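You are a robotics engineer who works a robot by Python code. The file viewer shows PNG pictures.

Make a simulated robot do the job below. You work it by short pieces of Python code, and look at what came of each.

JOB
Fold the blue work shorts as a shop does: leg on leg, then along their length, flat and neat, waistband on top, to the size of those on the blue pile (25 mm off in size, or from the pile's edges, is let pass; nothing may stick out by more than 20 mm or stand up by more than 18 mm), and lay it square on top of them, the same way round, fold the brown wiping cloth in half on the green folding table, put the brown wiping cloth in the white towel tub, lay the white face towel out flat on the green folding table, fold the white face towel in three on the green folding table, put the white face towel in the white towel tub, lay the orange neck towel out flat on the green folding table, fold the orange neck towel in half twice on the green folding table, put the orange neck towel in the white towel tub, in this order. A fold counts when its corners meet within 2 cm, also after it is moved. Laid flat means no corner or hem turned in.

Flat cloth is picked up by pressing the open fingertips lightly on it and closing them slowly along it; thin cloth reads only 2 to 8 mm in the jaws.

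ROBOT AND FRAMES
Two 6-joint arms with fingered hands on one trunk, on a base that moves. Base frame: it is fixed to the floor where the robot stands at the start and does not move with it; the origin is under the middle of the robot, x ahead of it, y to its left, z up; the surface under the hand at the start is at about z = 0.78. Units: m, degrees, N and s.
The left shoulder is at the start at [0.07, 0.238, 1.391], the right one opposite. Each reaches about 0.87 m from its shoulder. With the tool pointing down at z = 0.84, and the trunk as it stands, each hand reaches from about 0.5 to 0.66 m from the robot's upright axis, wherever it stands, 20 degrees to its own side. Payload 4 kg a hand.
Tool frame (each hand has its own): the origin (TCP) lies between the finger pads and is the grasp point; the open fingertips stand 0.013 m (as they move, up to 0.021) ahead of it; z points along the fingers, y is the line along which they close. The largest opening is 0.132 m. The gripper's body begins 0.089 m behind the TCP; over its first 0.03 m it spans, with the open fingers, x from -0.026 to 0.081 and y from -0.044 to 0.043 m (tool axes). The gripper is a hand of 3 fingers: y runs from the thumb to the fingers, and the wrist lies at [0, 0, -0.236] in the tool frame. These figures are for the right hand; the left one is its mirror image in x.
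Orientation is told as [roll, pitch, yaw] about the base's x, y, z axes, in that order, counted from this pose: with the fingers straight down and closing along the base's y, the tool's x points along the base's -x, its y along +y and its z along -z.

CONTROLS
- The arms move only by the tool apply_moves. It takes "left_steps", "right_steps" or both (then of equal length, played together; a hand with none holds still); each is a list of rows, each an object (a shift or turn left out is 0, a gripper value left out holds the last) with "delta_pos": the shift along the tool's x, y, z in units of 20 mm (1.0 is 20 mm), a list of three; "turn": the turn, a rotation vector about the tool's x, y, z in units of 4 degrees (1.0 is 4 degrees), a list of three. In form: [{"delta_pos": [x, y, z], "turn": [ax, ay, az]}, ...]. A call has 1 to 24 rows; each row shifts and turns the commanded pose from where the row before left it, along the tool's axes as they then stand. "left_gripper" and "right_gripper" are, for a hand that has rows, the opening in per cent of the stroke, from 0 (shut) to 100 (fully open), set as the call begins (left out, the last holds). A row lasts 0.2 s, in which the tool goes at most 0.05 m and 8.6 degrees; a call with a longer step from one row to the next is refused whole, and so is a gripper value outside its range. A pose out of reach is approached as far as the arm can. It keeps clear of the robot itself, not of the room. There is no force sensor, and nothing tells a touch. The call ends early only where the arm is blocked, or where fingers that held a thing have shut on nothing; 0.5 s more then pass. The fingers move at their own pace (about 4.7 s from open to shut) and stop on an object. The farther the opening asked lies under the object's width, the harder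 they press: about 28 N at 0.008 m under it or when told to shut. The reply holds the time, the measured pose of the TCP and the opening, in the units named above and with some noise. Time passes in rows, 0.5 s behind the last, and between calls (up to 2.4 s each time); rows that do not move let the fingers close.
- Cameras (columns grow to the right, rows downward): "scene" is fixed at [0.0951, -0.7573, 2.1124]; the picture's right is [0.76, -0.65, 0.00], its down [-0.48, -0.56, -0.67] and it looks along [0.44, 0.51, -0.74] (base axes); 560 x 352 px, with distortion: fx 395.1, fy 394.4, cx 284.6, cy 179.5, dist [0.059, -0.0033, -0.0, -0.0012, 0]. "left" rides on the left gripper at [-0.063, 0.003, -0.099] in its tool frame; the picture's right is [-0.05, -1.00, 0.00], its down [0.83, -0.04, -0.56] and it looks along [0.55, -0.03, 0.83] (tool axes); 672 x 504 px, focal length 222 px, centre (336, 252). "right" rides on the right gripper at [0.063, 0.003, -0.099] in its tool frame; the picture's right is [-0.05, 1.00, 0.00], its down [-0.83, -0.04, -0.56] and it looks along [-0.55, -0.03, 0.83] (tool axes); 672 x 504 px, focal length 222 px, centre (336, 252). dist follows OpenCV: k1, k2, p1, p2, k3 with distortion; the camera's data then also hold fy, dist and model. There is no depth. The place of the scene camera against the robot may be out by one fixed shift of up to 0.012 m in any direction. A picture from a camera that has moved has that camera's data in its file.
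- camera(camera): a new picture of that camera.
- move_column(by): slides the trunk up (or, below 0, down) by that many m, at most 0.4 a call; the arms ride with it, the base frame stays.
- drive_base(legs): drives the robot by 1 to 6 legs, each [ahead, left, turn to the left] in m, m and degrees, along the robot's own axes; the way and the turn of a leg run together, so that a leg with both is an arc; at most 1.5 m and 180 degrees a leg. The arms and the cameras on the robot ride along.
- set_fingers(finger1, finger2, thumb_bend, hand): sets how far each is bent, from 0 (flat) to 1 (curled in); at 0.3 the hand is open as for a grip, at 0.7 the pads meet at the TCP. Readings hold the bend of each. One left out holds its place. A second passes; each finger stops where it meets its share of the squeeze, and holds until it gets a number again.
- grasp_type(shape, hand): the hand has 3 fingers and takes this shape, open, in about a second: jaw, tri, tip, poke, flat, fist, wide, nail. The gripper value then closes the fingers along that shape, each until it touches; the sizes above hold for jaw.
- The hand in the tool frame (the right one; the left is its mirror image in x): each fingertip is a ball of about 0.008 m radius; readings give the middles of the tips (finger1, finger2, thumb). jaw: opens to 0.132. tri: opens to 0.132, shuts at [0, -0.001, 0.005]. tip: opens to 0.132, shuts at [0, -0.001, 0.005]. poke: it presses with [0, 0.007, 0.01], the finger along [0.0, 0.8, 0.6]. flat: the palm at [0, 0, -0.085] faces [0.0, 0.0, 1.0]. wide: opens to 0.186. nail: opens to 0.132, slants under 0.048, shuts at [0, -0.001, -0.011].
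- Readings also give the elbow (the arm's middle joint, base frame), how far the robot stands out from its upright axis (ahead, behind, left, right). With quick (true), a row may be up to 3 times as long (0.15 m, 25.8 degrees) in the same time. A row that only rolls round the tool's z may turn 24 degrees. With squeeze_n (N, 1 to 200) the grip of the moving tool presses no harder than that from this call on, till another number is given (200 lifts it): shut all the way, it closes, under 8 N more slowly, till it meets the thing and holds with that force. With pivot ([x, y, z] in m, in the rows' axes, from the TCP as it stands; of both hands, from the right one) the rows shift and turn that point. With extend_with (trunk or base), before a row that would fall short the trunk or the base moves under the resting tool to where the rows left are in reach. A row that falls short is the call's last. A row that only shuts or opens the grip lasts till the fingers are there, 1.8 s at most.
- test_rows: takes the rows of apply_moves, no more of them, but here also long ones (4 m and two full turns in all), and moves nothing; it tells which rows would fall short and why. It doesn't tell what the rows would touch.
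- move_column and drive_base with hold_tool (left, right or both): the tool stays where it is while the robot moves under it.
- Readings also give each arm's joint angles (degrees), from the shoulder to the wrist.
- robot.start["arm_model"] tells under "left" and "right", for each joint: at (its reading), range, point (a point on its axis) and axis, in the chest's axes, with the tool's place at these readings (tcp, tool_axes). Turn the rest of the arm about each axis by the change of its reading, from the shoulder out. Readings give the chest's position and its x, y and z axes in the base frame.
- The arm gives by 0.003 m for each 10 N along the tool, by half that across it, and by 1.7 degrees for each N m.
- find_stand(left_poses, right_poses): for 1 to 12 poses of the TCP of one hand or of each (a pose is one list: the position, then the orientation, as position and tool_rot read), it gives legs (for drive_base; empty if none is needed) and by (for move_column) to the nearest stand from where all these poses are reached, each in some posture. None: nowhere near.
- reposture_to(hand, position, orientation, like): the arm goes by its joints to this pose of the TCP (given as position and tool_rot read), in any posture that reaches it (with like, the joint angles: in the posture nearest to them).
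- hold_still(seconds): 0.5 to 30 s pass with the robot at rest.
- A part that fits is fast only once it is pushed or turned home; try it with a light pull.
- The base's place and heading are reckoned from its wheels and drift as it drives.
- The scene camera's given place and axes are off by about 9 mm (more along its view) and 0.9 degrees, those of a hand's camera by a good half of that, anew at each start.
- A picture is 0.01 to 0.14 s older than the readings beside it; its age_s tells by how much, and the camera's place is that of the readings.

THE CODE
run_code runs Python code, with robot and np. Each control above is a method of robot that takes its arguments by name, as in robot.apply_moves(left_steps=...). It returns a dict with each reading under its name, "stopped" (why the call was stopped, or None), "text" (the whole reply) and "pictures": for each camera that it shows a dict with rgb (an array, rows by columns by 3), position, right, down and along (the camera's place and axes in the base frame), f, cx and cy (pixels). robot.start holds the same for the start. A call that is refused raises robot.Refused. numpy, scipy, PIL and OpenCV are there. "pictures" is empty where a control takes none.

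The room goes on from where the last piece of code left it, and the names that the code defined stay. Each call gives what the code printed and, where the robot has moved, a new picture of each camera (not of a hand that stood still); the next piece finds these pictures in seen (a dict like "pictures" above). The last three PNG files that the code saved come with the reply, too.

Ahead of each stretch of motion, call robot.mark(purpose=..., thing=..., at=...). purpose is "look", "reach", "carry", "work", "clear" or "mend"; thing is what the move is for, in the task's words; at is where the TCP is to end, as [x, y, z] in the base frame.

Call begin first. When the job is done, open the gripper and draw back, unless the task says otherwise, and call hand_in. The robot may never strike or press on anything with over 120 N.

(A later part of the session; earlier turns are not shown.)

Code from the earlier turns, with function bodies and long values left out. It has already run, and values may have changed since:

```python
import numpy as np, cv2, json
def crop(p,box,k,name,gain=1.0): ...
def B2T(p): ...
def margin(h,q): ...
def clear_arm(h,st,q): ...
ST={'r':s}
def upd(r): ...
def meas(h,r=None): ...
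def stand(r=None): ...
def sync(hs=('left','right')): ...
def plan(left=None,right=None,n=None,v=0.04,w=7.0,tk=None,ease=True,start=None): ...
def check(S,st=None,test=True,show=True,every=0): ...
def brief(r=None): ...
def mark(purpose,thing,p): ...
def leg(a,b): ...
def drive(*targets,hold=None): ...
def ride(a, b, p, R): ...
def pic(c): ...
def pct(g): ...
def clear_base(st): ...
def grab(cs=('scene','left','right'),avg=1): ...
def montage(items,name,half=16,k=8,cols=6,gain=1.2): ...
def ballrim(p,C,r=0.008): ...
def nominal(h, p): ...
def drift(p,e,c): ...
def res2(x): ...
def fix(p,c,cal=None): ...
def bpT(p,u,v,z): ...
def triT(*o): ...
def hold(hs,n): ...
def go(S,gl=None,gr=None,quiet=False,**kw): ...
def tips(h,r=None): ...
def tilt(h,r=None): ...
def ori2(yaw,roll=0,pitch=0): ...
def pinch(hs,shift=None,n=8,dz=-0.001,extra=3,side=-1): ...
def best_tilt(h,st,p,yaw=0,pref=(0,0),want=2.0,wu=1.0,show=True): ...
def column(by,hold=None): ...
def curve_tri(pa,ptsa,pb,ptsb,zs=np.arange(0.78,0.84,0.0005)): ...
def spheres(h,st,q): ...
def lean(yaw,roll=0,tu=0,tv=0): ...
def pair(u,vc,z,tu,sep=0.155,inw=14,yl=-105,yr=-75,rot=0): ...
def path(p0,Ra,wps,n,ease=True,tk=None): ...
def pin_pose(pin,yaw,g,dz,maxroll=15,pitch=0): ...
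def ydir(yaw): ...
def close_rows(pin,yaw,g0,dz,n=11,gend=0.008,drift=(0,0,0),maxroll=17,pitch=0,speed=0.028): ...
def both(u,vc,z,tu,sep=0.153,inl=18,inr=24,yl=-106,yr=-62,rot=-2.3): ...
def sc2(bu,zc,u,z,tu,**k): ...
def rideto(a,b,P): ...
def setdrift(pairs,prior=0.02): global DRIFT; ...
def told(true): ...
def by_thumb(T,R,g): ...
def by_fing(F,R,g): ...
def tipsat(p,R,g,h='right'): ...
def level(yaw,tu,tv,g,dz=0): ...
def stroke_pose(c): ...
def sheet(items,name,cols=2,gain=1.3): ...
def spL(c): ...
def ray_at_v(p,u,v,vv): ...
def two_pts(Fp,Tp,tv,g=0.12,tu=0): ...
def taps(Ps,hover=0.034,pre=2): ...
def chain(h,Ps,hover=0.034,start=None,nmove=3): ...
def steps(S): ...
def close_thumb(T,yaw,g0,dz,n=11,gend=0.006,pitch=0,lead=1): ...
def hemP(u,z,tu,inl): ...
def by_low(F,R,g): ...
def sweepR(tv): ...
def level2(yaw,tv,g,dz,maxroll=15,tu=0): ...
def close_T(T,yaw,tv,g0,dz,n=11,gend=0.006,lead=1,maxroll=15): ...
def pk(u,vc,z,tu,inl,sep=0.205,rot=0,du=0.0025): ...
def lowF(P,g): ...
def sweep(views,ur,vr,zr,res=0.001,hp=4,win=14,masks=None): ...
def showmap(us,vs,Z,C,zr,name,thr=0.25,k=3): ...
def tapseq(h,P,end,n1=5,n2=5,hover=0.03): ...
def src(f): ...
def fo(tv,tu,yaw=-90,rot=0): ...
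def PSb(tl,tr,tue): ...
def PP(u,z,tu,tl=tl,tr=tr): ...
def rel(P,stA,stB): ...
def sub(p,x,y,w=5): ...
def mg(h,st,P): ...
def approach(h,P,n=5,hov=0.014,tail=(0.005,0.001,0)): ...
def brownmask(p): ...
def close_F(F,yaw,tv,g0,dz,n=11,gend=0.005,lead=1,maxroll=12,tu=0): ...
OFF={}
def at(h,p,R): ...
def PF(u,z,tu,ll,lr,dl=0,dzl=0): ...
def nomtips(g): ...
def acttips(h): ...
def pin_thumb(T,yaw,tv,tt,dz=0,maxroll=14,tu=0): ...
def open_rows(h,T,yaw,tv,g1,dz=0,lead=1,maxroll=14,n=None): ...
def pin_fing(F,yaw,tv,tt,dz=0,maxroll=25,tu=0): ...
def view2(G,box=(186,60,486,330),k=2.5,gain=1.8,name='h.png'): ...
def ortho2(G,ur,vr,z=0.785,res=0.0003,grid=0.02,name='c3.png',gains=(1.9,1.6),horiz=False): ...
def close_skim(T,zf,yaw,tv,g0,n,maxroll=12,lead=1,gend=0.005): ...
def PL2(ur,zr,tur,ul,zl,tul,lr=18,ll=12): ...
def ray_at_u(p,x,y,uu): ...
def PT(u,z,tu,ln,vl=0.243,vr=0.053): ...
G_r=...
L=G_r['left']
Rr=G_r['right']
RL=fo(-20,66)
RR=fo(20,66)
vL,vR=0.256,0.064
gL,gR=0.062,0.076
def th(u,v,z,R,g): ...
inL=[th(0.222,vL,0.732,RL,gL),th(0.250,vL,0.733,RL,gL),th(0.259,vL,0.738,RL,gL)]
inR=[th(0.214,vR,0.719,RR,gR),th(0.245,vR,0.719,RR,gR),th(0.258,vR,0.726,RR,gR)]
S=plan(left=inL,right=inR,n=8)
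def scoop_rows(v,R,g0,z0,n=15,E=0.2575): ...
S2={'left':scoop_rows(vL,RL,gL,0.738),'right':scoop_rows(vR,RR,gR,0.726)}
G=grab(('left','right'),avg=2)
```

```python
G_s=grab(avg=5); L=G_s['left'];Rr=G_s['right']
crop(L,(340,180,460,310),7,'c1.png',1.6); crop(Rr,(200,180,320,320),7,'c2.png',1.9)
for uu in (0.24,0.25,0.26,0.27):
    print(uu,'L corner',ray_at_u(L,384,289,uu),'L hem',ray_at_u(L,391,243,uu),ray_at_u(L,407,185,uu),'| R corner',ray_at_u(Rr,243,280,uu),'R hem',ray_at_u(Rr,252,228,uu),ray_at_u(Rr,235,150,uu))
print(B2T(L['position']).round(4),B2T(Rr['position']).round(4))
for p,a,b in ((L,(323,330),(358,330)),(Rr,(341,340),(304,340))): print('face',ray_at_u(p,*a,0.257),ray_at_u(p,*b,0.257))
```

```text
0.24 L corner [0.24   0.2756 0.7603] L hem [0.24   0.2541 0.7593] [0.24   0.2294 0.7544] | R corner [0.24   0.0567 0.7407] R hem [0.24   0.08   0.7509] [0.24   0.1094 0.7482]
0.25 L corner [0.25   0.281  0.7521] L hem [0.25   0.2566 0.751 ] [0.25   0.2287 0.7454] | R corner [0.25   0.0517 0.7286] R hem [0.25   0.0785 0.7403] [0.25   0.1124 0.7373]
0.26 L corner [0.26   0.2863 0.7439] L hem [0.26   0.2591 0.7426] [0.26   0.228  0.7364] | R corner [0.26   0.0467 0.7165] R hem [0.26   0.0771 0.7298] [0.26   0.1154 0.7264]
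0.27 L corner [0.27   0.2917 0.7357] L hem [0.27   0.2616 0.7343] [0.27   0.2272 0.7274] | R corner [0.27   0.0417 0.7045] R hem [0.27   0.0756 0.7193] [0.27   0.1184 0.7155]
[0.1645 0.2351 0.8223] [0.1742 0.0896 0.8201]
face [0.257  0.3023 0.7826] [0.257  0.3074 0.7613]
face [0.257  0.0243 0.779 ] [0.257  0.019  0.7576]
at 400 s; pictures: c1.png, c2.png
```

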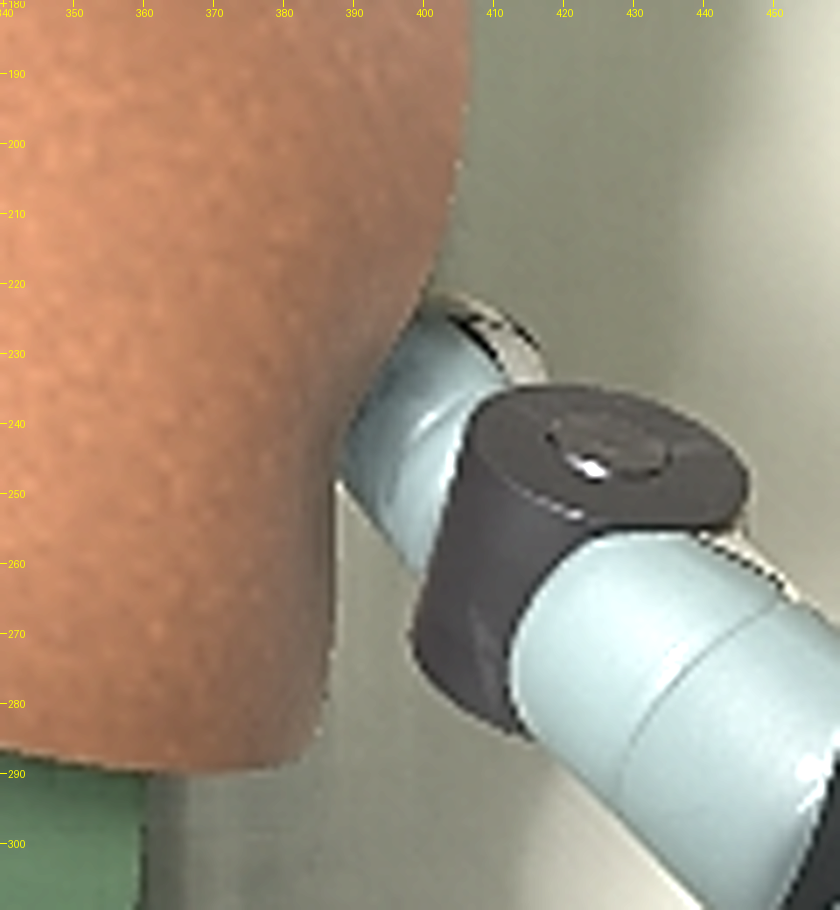

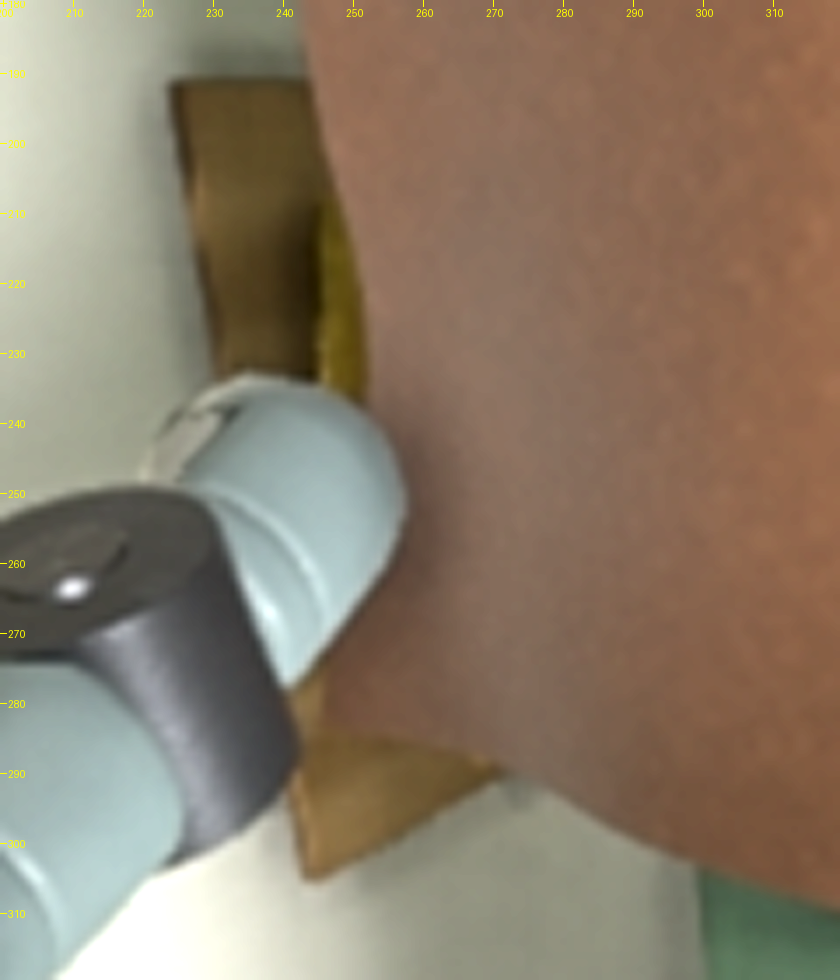

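```python
gL2,gR2=0.080,0.096
def lin(a,b,n): return [a+(b-a)*min(1,(i+0.5)/(n-1)) for i in range(n)]
S={'left':[th(u,vL,z,RL,g) for u,z,g in zip(lin(0.259,0.262,5),lin(0.738,0.719,5),lin(gL,gL2,5))],
   'right':[th(u,vR,z,RR,g) for u,z,g in zip(lin(0.258,0.262,5),lin(0.726,0.705,5),lin(gR,gR2,5))]}
print(tipsat(*S['left'][-1],gL2).round(3),tipsat(*S['right'][-1],gR2).round(3))
if check(S):
    mark('mend','brown wiping cloth',S['right'][-1][0])
    go(S,gl=pct(gL2),gr=pct(gR2)); print(tips('left'),tips('right'))
    G_t=G=grab(('left','right'),avg=3); view2(G,(166,110,506,340),k=2.1,gain=1.5)
```

```text
[[0.306 0.267 0.805]
 [0.298 0.244 0.808]
 [0.262 0.256 0.719]] [[0.305 0.076 0.809]
 [0.312 0.053 0.805]
 [0.262 0.064 0.705]]
rows 5 tight: {'left j2': (10.691, 0), 'right j2': (6.395, 0)}
every row is in reach
left at [0.279  0.2578 0.7643] off cmd mm [ 0.7  0.4 -0.5] gap 0.0787 bend [0.46, 0.46, 0.47] q [37.1, -4.0, 0.0, 47.5, 42.5, -25.0, -42.0]
right at [0.2818 0.0625 0.7572] off cmd mm [ 0.2 -0.2 -0.9] gap 0.0941 bend [0.41, 0.41, 0.43] q [38.8, -8.0, 0.0, 42.6, 38.6, -20.4, -40.2]
stand [-0.522  0.134  0.4    1.153] clock 402.0 stopped None
[[0.2991 0.2446 0.8071]
 [0.3064 0.2679 0.8041]
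 [0.2624 0.2565 0.7181]] [[0.305  0.0752 0.8078]
 [0.3121 0.0531 0.8034]
 [0.2632 0.0646 0.7051]]
at 402 s; pictures: scene, right, left, h.png
```

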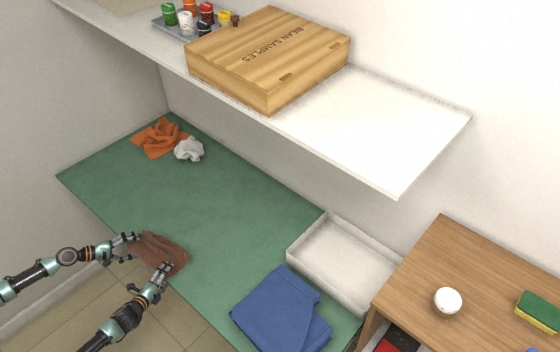

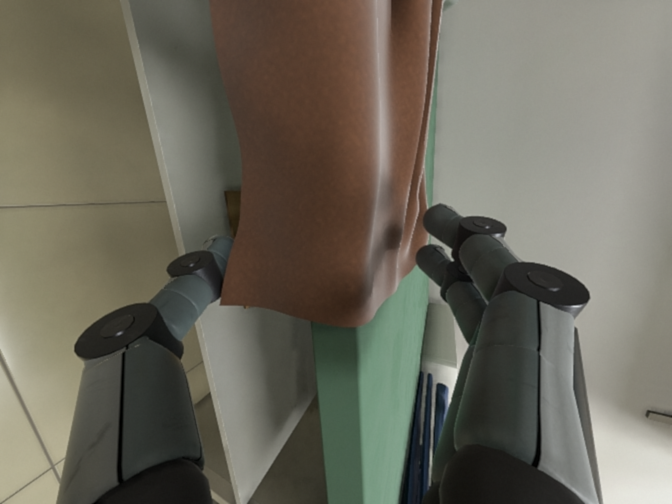

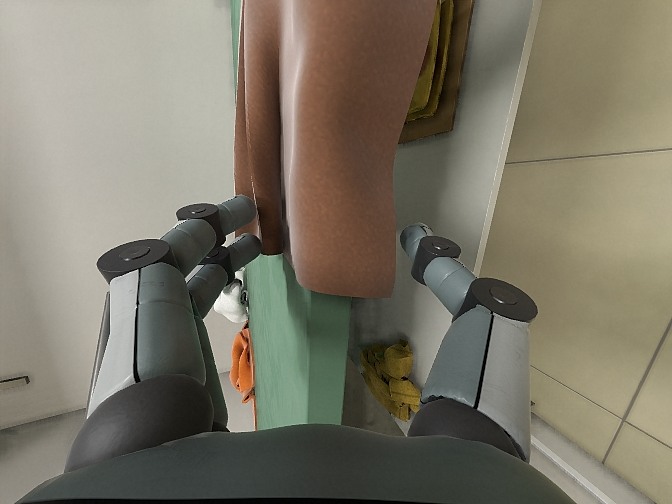

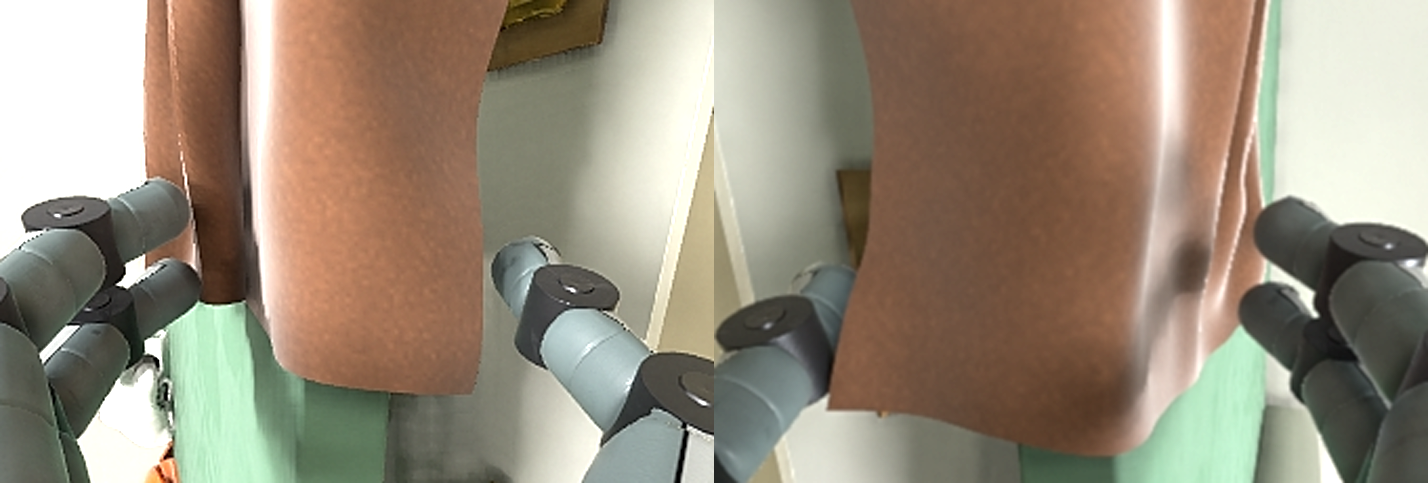

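```python
print('L',triT((G_r['left'],349.5,280),(G_t['left'],391.5,297.5)))
print('R',triT((G_r['right'],281,253),(G_t['right'],220.5,305)))
print(curve_tri(G_t['left'],[(394,260),(394,230),(393.5,200),(395,160)],G_r['left'],[(349.5,280),(349,260),(348,230),(348,200),(353,175),(360,140),(366,100)],np.arange(0.70,0.78,0.0005)))
```

```text
L (array([0.2527, 0.2835, 0.7398]), array([0.0007, 0.0007]))
R (array([0.2406, 0.0473, 0.7216]), array([0.0004, 0.0004]))
[[0.252  0.264  0.742  0.1138]
 [0.2539 0.2498 0.7425 0.2079]
 [0.2579 0.2362 0.7415 0.1267]
 [0.2649 0.2174 0.7375 0.1286]]
at 402 s; pictures: none, as the robot has not moved
```

```python
def scoop2(v,R,g0,tab,n):
    tab=np.array(tab)
    return [th(np.interp(-g,-tab[:,0],tab[:,1]),v,np.interp(-g,-tab[:,0],tab[:,2]),R,g) for g in [max(0.004,g0-0.0056*(i+0.5)) for i in range(n)]]
tail=[(0.049,0.254,0.7455),(0.038,0.245,0.751),(0.026,0.2405,0.760),(0.015,0.239,0.769),(0.004,0.239,0.775)]
S={'left':scoop2(vL+0.002,RL,0.079,[(0.079,0.266,0.720),(0.072,0.272,0.727),(0.064,0.273,0.738),(0.057,0.266,0.7435)]+tail,18),
   'right':scoop2(vR,RR,0.094,[(0.094,0.263,0.707),(0.080,0.264,0.722),(0.066,0.264,0.737),(0.058,0.261,0.743)]+tail,18)}
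print(steps(S))
if check(S):
    mark('reach','brown wiping cloth',S['right'][-1][0])
    go(S,gl=0,gr=0); print(tips('left'),tips('right'))
    G=grab(('left','right'),avg=3); view2(G,(166,110,506,340),k=2.1,gain=1.5)
```

```text
{'left': (np.float64(0.009), np.float64(0.0)), 'right': (np.float64(0.006), np.float64(0.0))}
rows 18 tight: {'right j2': (2.32, 16), 'left j2': (8.005, 13)}
every row is in reach
left at [0.24   0.2594 0.7864] off cmd mm [0.2 0.  0.3] gap 0.0 bend [0.71, 0.72, 0.7] q [27.1, -4.5, 0.0, 67.6, 31.2, -33.4, -30.0]
right at [0.2397 0.0634 0.785 ] off cmd mm [-0.1  0.7 -1.1] gap 0.0 bend [0.7, 0.7, 0.7] q [27.1, -9.9, 0.0, 66.4, 23.6, -31.2, -26.4]
stand [-0.523  0.134  0.4    1.153] clock 406.0 stopped None
[[0.2422 0.2466 0.7895]
 [0.2499 0.2687 0.7843]
 [0.243  0.2578 0.7833]] [[0.2447 0.0764 0.7895]
 [0.2517 0.054  0.7865]
 [0.2406 0.0662 0.7736]]
at 406 s; pictures: scene, right, left, h.png
```

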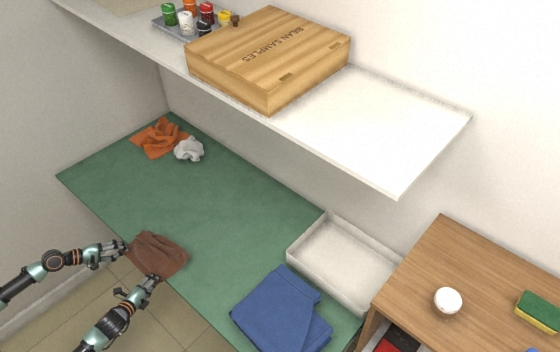

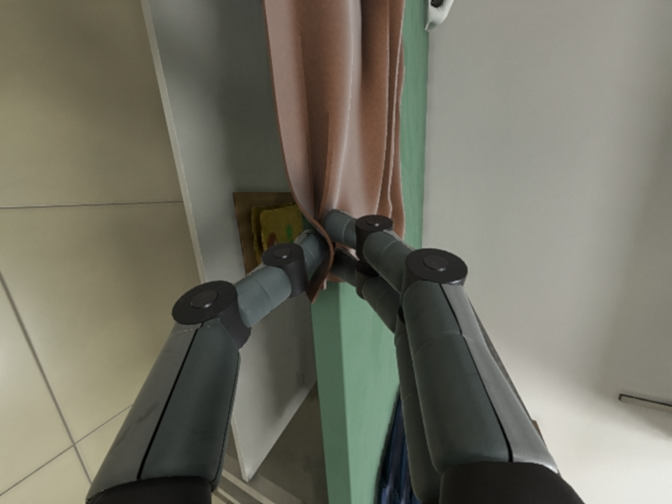

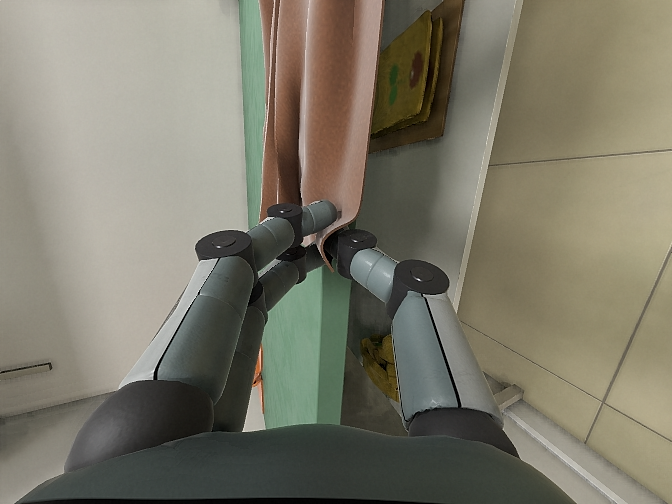

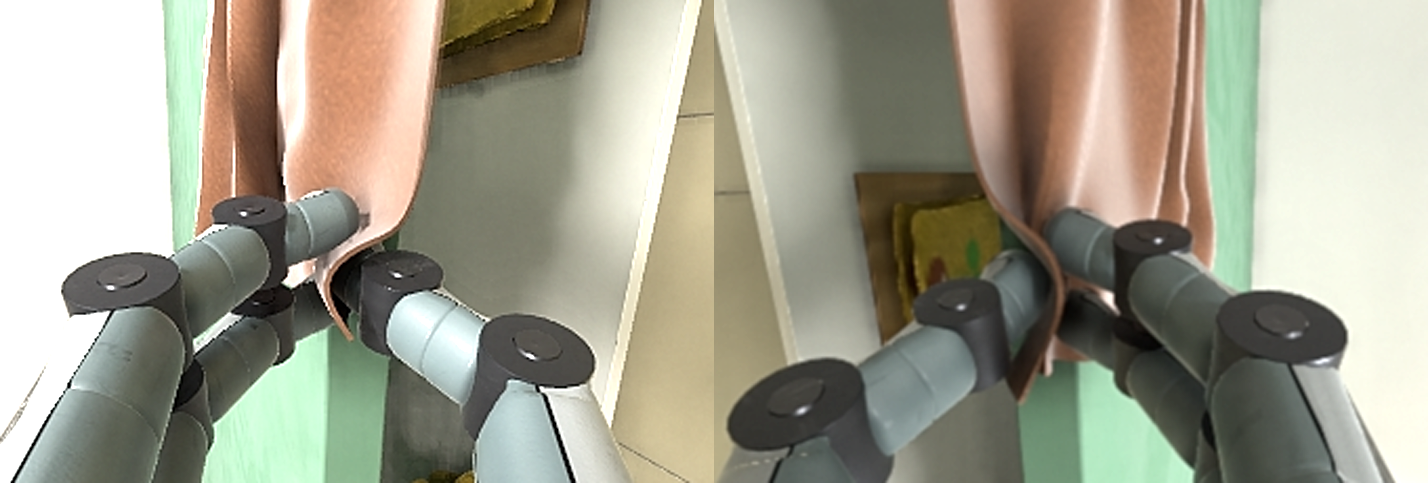

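```python
for h in ('left','right'):
    t=np.array(ST['r'][h+'_fingertips']); OFF[h]=(t[:2].mean(0)+t[2])/2
vL,vR=0.259,0.060
def PE(u,z,tu,ln=18,du=0,dz=0): return {'left':at('left',[u+du,vL,z+dz],fo(-ln,tu)),'right':at('right',[u,vR,z],fo(ln,tu))}
W=[PE(0.255,0.85,62,20),PE(0.30,0.97,58),PE(0.305,1.055,56)]
S=plan(left=[w['left'] for w in W],right=[w['right'] for w in W],v=0.03)
print(steps(S))
if check(S,every=4):
    mark('work','brown wiping cloth',W[-1]['right'][0])
    go(S)
    G=grab(avg=4); G_u=G; sheet([G['left']['rgb'],G['right']['rgb']],'h.png',gain=1.5)
    crop(G['scene'],(100,180,220,300),8,'c2.png',1.5)
```

```text
{'left': (np.float64(0.028), np.float64(1.2)), 'right': (np.float64(0.028), np.float64(1.2))}
0 left [0.241 0.26  0.795] [ 28.  -4.  67.  31. -35. -29.]
0 right [0.241 0.062 0.795] [ 28. -10.  66.  22. -33. -25.]
4 left [0.255 0.261 0.867] [ 34.  -4.  73.  22. -49. -17.]
4 right [0.254 0.058 0.868] [ 34. -10.  73.  14. -47. -14.]
8 left [0.295 0.261 0.968] [ 50.  -5.  66.  16. -60.  -9.]
8 right [0.295 0.058 0.97 ] [ 50. -10.  65.   9. -58.  -6.]
12 left [0.301 0.261 1.047] [ 60.  -5.  64.  14. -68.  -5.]
12 right [0.301 0.058 1.05 ] [ 60. -10.  63.   8. -67.  -2.]
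13 left [0.301 0.261 1.057] [ 61.  -5.  64.  14. -69.  -5.]
13 right [0.301 0.058 1.06 ] [ 62. -10.  62.   8. -68.  -2.]
rows 14 tight: {'left j2': (8.127, 0), 'right j2': (2.439, 0)}
every row is in reach
left at [0.3005 0.2597 1.0571] off cmd mm [-0.3 -0.9  0. ] gap 0.0 bend [0.71, 0.72, 0.7] q [60.6, -5.2, 0.0, 65.6, 14.4, -70.4, -4.7]
right at [0.3015 0.0597 1.0601] off cmd mm [0.4 1.8 0.1] gap 0.0 bend [0.71, 0.71, 0.7] q [61.4, -10.0, 0.0, 64.2, 8.4, -69.5, -1.8]
stand [-0.522  0.134  0.4    1.153] clock 409.6 stopped None
at 410 s; pictures: scene, right, left, h.png, c2.png
```

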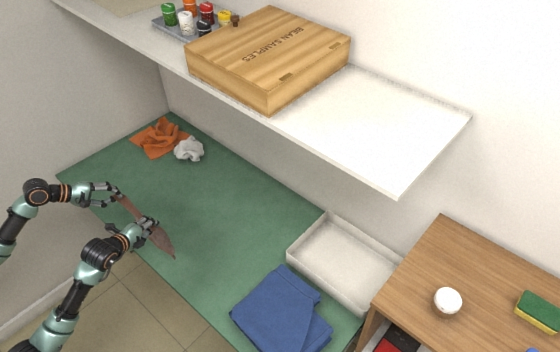

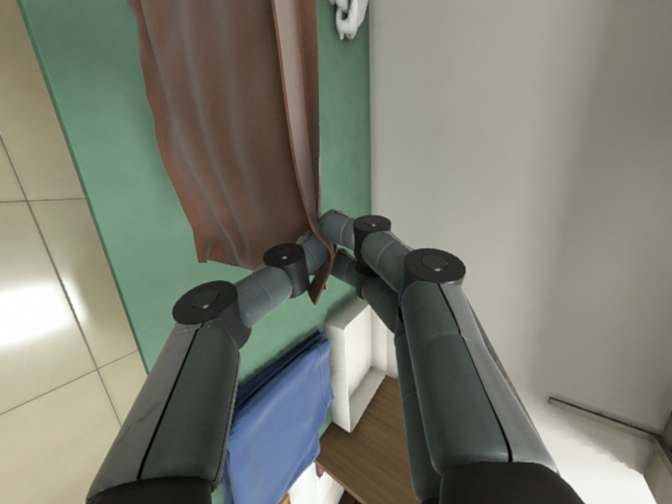

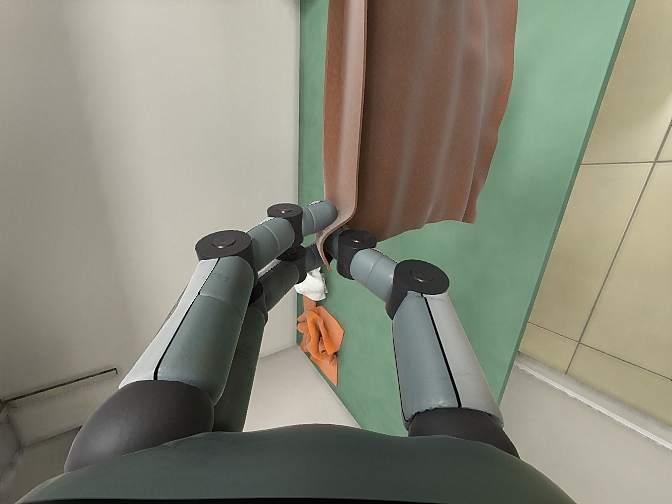

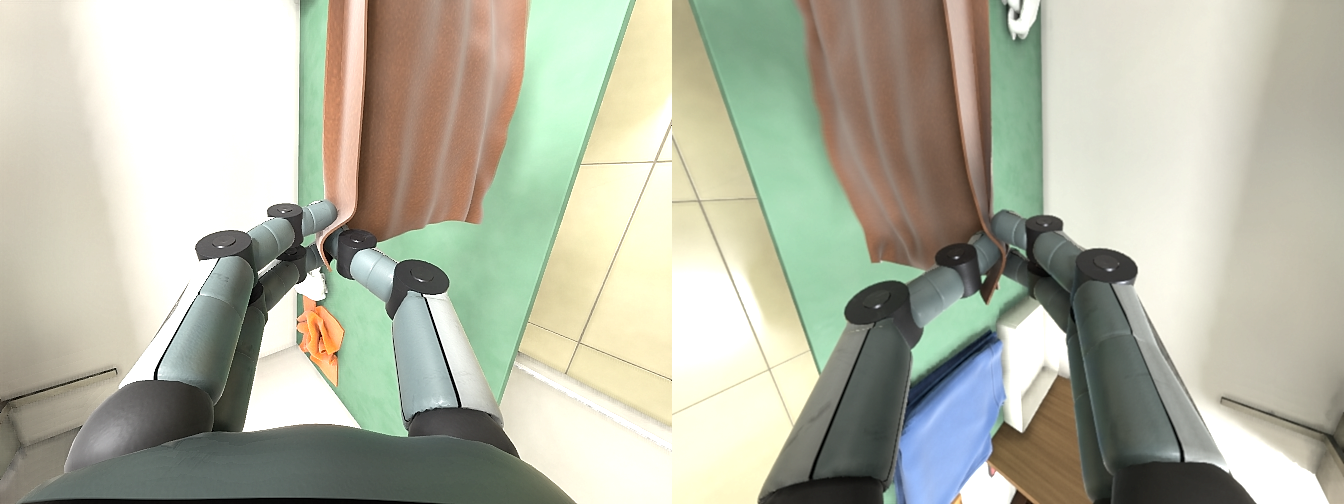

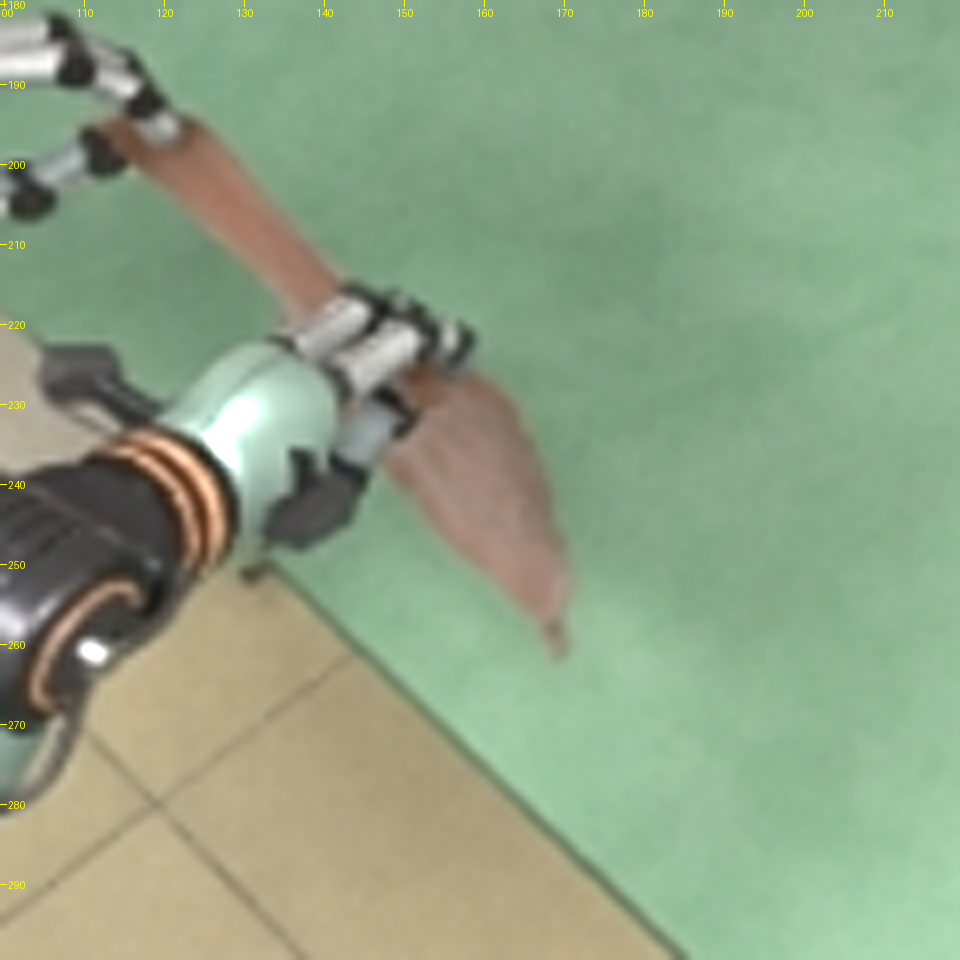

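```python
G_u=G=grab(avg=6); L=G['left'];Rr=G['right']
view2(G,(166,150,506,330),k=2.1,gain=1.5)
print(triT((Rr,197,262),(G['scene'],169,262)))
for z in (0.82,0.835,0.85): print(z,bpT(Rr,198,262,z).round(3),bpT(L,478,223,z).round(3),bpT(Rr,150,90,z).round(3),bpT(L,520,60,z).round(3))
print(tips('left'),tips('right'))
# hem beyond the pinch, from two views with the same hand: intersect with the plane of the pinch
for h,px in (('left',(331,270)),('right',(315,304)),('left',(354,215)),('right',(311,222))):
    p,R=meas(h); cam=G[h]; a=bpT(cam,*px,1.0);b=bpT(cam,*px,1.1); A=R.T@(a-p);B=R.T@(b-p)
    print(h,px,[ (A+(B-A)*(x-A[2])/(B[2]-A[2])).round(3).tolist() for x in (-0.005,-0.015,-0.025)])
```

```text
(array([0.2994, 0.0222, 0.8641]), array([0.0126, 0.0126]))
0.82 [0.331 0.011 0.82 ] [0.327 0.265 0.82 ] [0.324 0.201 0.82 ] [0.322 0.099 0.82 ]
0.835 [0.325 0.015 0.835] [0.321 0.264 0.835] [0.319 0.196 0.835] [0.316 0.105 0.835]
0.85 [0.319 0.019 0.85 ] [0.314 0.262 0.85 ] [0.313 0.19  0.85 ] [0.31  0.112 0.85 ]
[[0.3034 0.2469 1.0596]
 [0.3094 0.27   1.0548]
 [0.3029 0.2582 1.0535]] [[0.3054 0.0729 1.0624]
 [0.3122 0.0498 1.0587]
 [0.3009 0.0605 1.0518]]
left (331, 270) [[0.018, -0.001, -0.005], [0.01, -0.001, -0.015], [0.002, -0.001, -0.025]]
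right (315, 304) [[-0.032, -0.012, -0.005], [-0.022, -0.01, -0.015], [-0.011, -0.008, -0.025]]
left (354, 215) [[-0.016, -0.011, -0.005], [-0.021, -0.01, -0.015], [-0.025, -0.009, -0.025]]
right (311, 222) [[0.02, -0.008, -0.005], [0.025, -0.006, -0.015], [0.03, -0.005, -0.025]]
at 412 s; pictures: h.png
```

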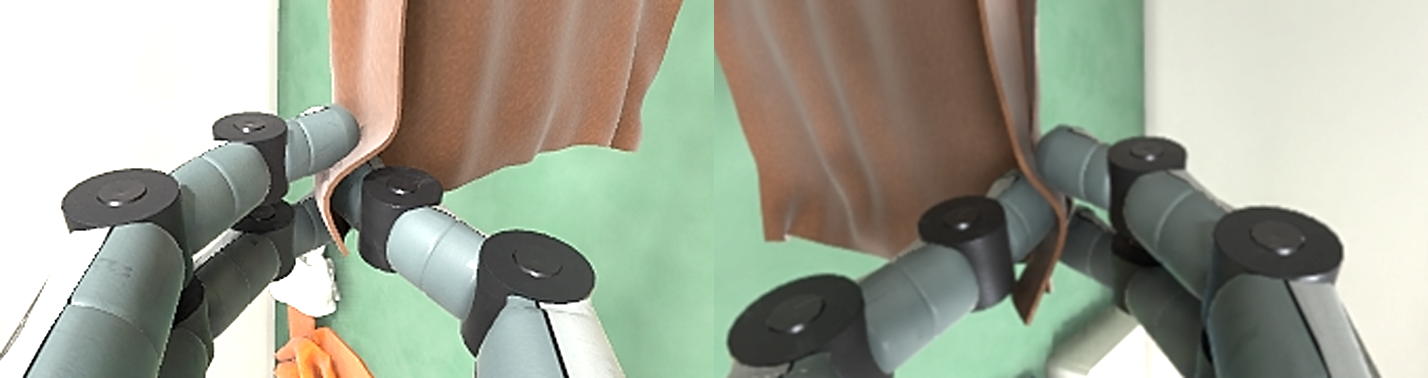

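```python
vL,vR=0.256,0.057
W=[PE(0.262,1.000,54,20,dz=0.012),PE(0.260,0.972,54,20,dz=0.012),PE(0.318,0.920,64,17,dz=0.012),PE(0.374,0.868,74,15,dz=0.012)]
W2=[PE(0.368,0.862,72,15,du=-0.002,dz=0.011),PE(0.335,0.838,56,14,du=-0.010,dz=0.004)]
S=plan(left=[w['left'] for w in W],right=[w['right'] for w in W],v=0.022,ease=0.5)
S2=plan(left=[w['left'] for w in W2],right=[w['right'] for w in W2],v=0.015,w=4.5,ease=0.5,start={h:S[h][-1] for h in S})
for h in S: S[h]+=S2[h]
print(steps(S)); check(S,every=3)
print([mg(h,stand(),PE(0.295,0.805,42,14)[h]) for h in S])
```

```text
{'left': (np.float64(0.02), np.float64(3.9)), 'right': (np.float64(0.02), np.float64(3.9))}
0 left [0.291 0.26  1.053] [ 59.  -5.  67.  14. -71.  -5.]
0 right [0.292 0.057 1.055] [ 59. -10.  66.   8. -70.  -2.]
3 left [0.262 0.258 1.027] [ 52.  -5.  76.  15. -75.  -4.]
3 right [0.265 0.055 1.025] [ 52. -10.  75.   9. -73.  -3.]
6 left [0.258 0.258 0.977] [ 46.  -5.  78.  16. -70.  -7.]
6 right [0.257 0.055 0.972] [ 46. -10.  77.  10. -69.  -5.]
9 left [0.296 0.258 0.946] [ 46.  -6.  67.  16. -54. -11.]
9 right [0.293 0.055 0.939] [ 45. -10.  67.  10. -52.  -9.]
12 left [0.332 0.257 0.916] [ 50.  -5.  52.  20. -36. -18.]
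12 right [0.33  0.055 0.908] [ 49.  -9.  50.  13. -34. -13.]
15 left [0.358 0.257 0.892] [ 56.  -5.  32.  33. -20. -33.]
15 right [0.357 0.055 0.883] [ 57.  -9.  28.  26. -15. -27.]
18 left [0.363 0.257 0.875] [ 62.  -5.  18.  53. -13. -54.]
21 left [0.333 0.257 0.853] [ 52.  -6.  39.  17. -31. -16.]
21 right [0.341 0.055 0.849] [ 57.  -9.  29.  12. -25. -11.]
23 left [0.321 0.257 0.844] [ 52.  -6.  42.  13. -39. -11.]
23 right [0.331 0.055 0.843] [ 57.  -9.  32.   8. -33.  -6.]
rows 24 tight: {'right j2': (6.355, 7), 'left j2': (11.516, 8), 'left j3': (4.206, 18), 'right unreachable': (-1, 18), 'left unreachable': (-1, 17), 'right j3': (-1.975, 19)}
right hand would fall short: row 18 (row 18: the arm is stretched; short by 0.007 m and 1.0 degrees; another posture of the arm reaches the last pose; with extend_with the robot looks for a place from which the rows are in reach)
[([13.0, 24.0, 64.0], 0.119), ([10.0, 22.0, 66.0], 0.121)]
at 412 s; pictures: scene
```

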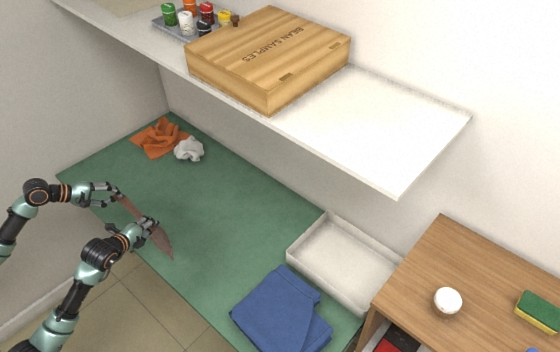

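```python
vL,vR=0.238,0.039
W=[PE(0.262,1.000,54,19,dz=0.012),PE(0.260,0.972,54,19,dz=0.012),PE(0.318,0.920,64,15,dz=0.012),PE(0.362,0.878,72,11,dz=0.012),PE(0.361,0.858,70,11,du=-0.002,dz=0.011)]
W2=[PE(0.332,0.836,55,12,du=-0.010,dz=0.004)]
S=plan(left=[w['left'] for w in W],right=[w['right'] for w in W],v=0.022,ease=0.5)
S2=plan(left=[w['left'] for w in W2],right=[w['right'] for w in W2],v=0.015,w=4.5,ease=0.5,start={h:S[h][-1] for h in S})
for h in S: S[h]+=S2[h]
print(steps(S))
if check(S):
    mark('work','brown wiping cloth',W2[-1]['right'][0])
    go(S)
    G=grab(avg=4); G_v=G; sheet([G['left']['rgb'],G['right']['rgb']],'h.png',gain=1.5)
    ortho2(G,(0.22,0.44),(-0.03,0.30),0.782,0.0004,0.02)
    crop(G['scene'],(110,190,230,310),8,'c2.png',1.5)
```

```text
{'left': (np.float64(0.021), np.float64(3.8)), 'right': (np.float64(0.02), np.float64(3.8))}
rows 23 tight: {'right j2': (7.878, 7), 'left j2': (8.367, 7), 'right j3': (11.52, 17)}
every row is in reach
left at [0.3181 0.2372 0.8435] off cmd mm [ 0.4 -1.8  1.3] gap 0.0 bend [0.71, 0.72, 0.7] q [51.0, -9.1, 0.0, 44.2, 5.3, -40.3, -4.9]
right at [0.3289 0.0396 0.8415] off cmd mm [0.9 2.1 0.3] gap 0.0 bend [0.71, 0.71, 0.7] q [53.9, -8.6, 0.0, 38.6, 5.7, -37.2, -4.4]
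stand [-0.522  0.134  0.4    1.153] clock 417.0 stopped None
at 417 s; pictures: scene, right, left, h.png, c3.png, c2.png
```

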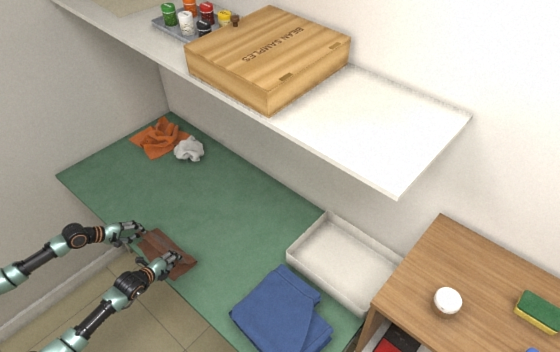

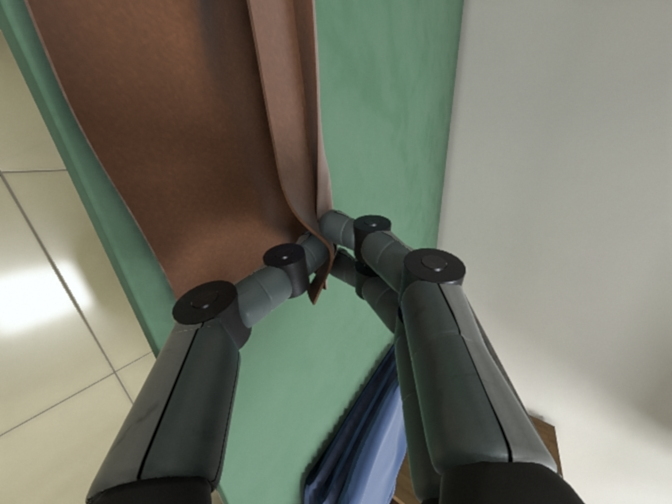

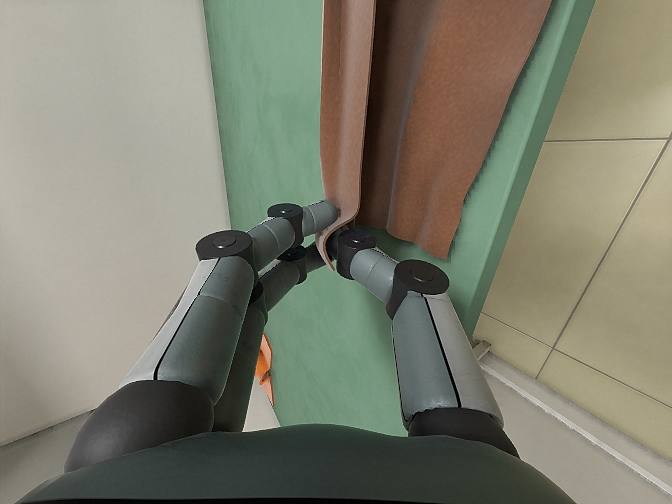

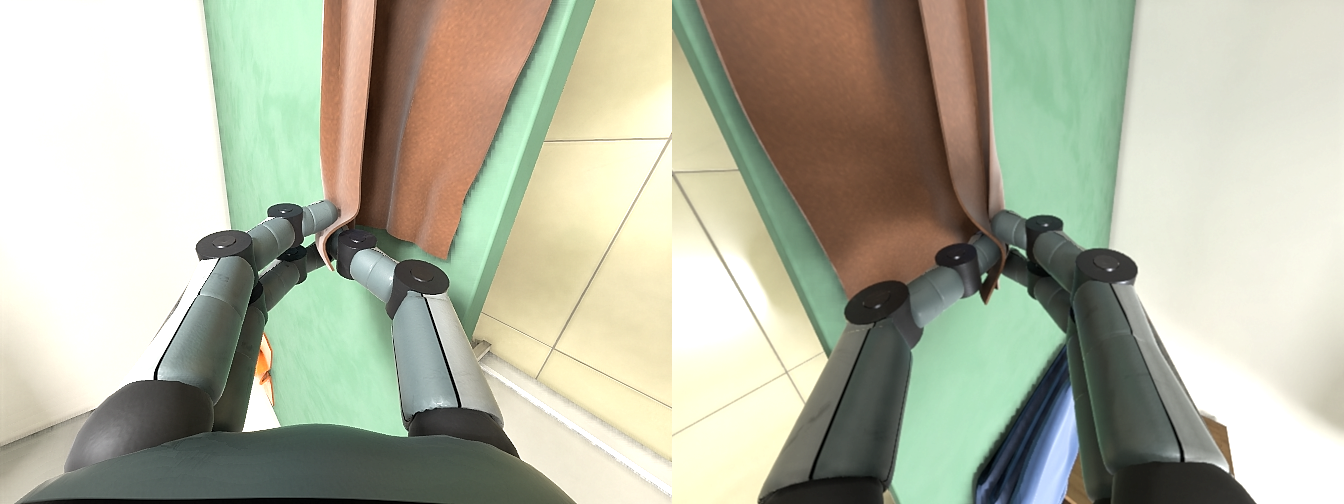

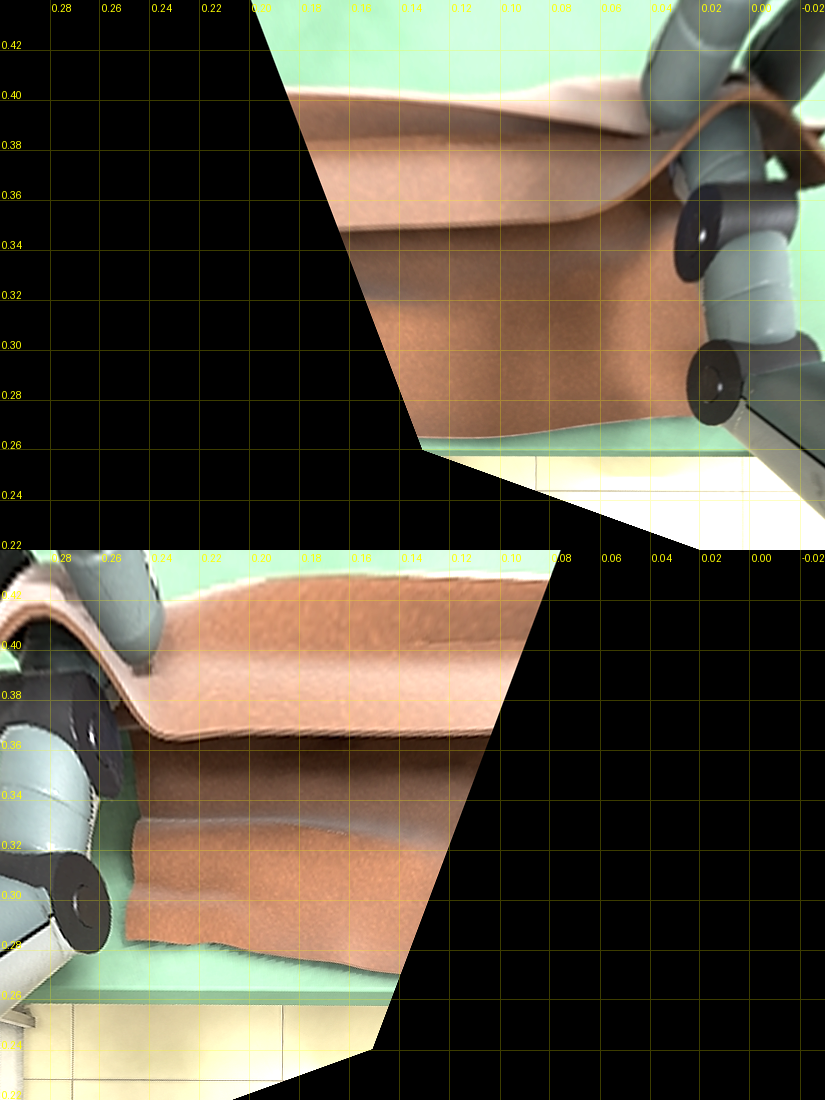

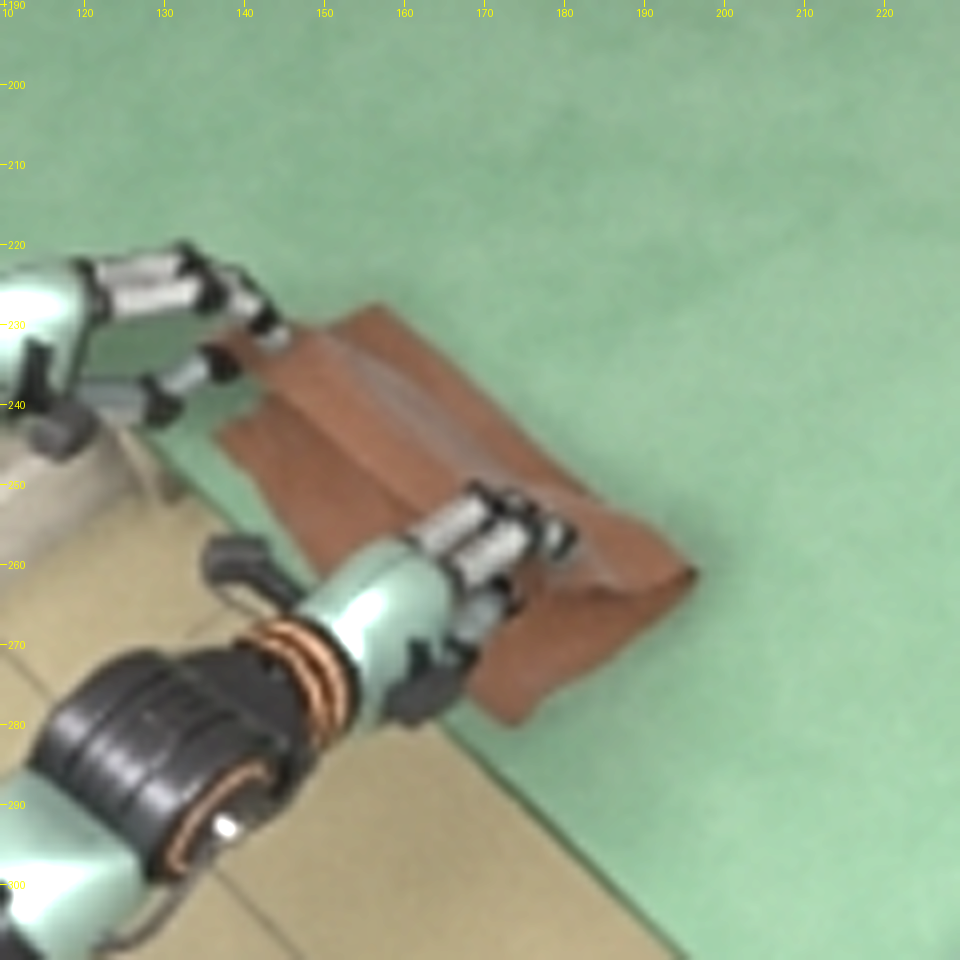

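```python
G=G_v; L=G['left'];Rr=G['right']; Sc=G['scene']
def in_tool(h,G,px,x):
    p,R=meas(h); cam=G[h]; a=bpT(cam,*px,0.7);b=bpT(cam,*px,0.8); A=R.T@(a-p);B=R.T@(b-p); return (A+(B-A)*(x-A[0])/(B[0]-A[0])).round(4)
crop(L,(300,190,380,290),10,'c1.png',1.5); crop(Rr,(280,200,360,315),9,'c2.png',1.9)
print('L edge over thumb',in_tool('left',G,(318.5,243),0.0),'corner',[in_tool('left',G,(331,270),x) for x in (0.012,0.018,0.022)])
print('R edge over thumb',in_tool('right',G,(331,250),0.0),'corner',[in_tool('right',G,(315,304),x) for x in (-0.016,-0.022,-0.028)])
print(OFF)
cl=bpT(L,446,260,0.784); print('low L',cl,'scene',bpT(Sc,136,243.5,0.784),'low R scene',bpT(Sc,174,280.5,0.784),'fold',bpT(Sc,157,227.5,0.79),bpT(Sc,197,261,0.79))
```

```text
L edge over thumb [ 0.      0.0055 -0.0056] corner [array([ 0.012 , -0.0015, -0.0122]), array([ 0.018 , -0.0017, -0.0047]), array([ 0.022 , -0.0018,  0.0002])]
R edge over thumb [ 0.     -0.0008  0.0024] corner [array([-0.016 , -0.0093, -0.0198]), array([-0.022 , -0.0104, -0.0141]), array([-0.028 , -0.0116, -0.0085])]
{'left': array([-0.000025,  0.00065 ,  0.00495 ]), 'right': array([ 0.000175, -0.00195 ,  0.006425])}
low L [0.28294075 0.24921774 0.784     ] scene [0.27529642 0.23557273 0.784     ] low R scene [ 0.26876818 -0.00755238  0.784     ] fold [0.37455442 0.23161341 0.79      ] [ 0.3757375  -0.01270997  0.79      ]
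at 417 s; pictures: c1.png, c2.png
```

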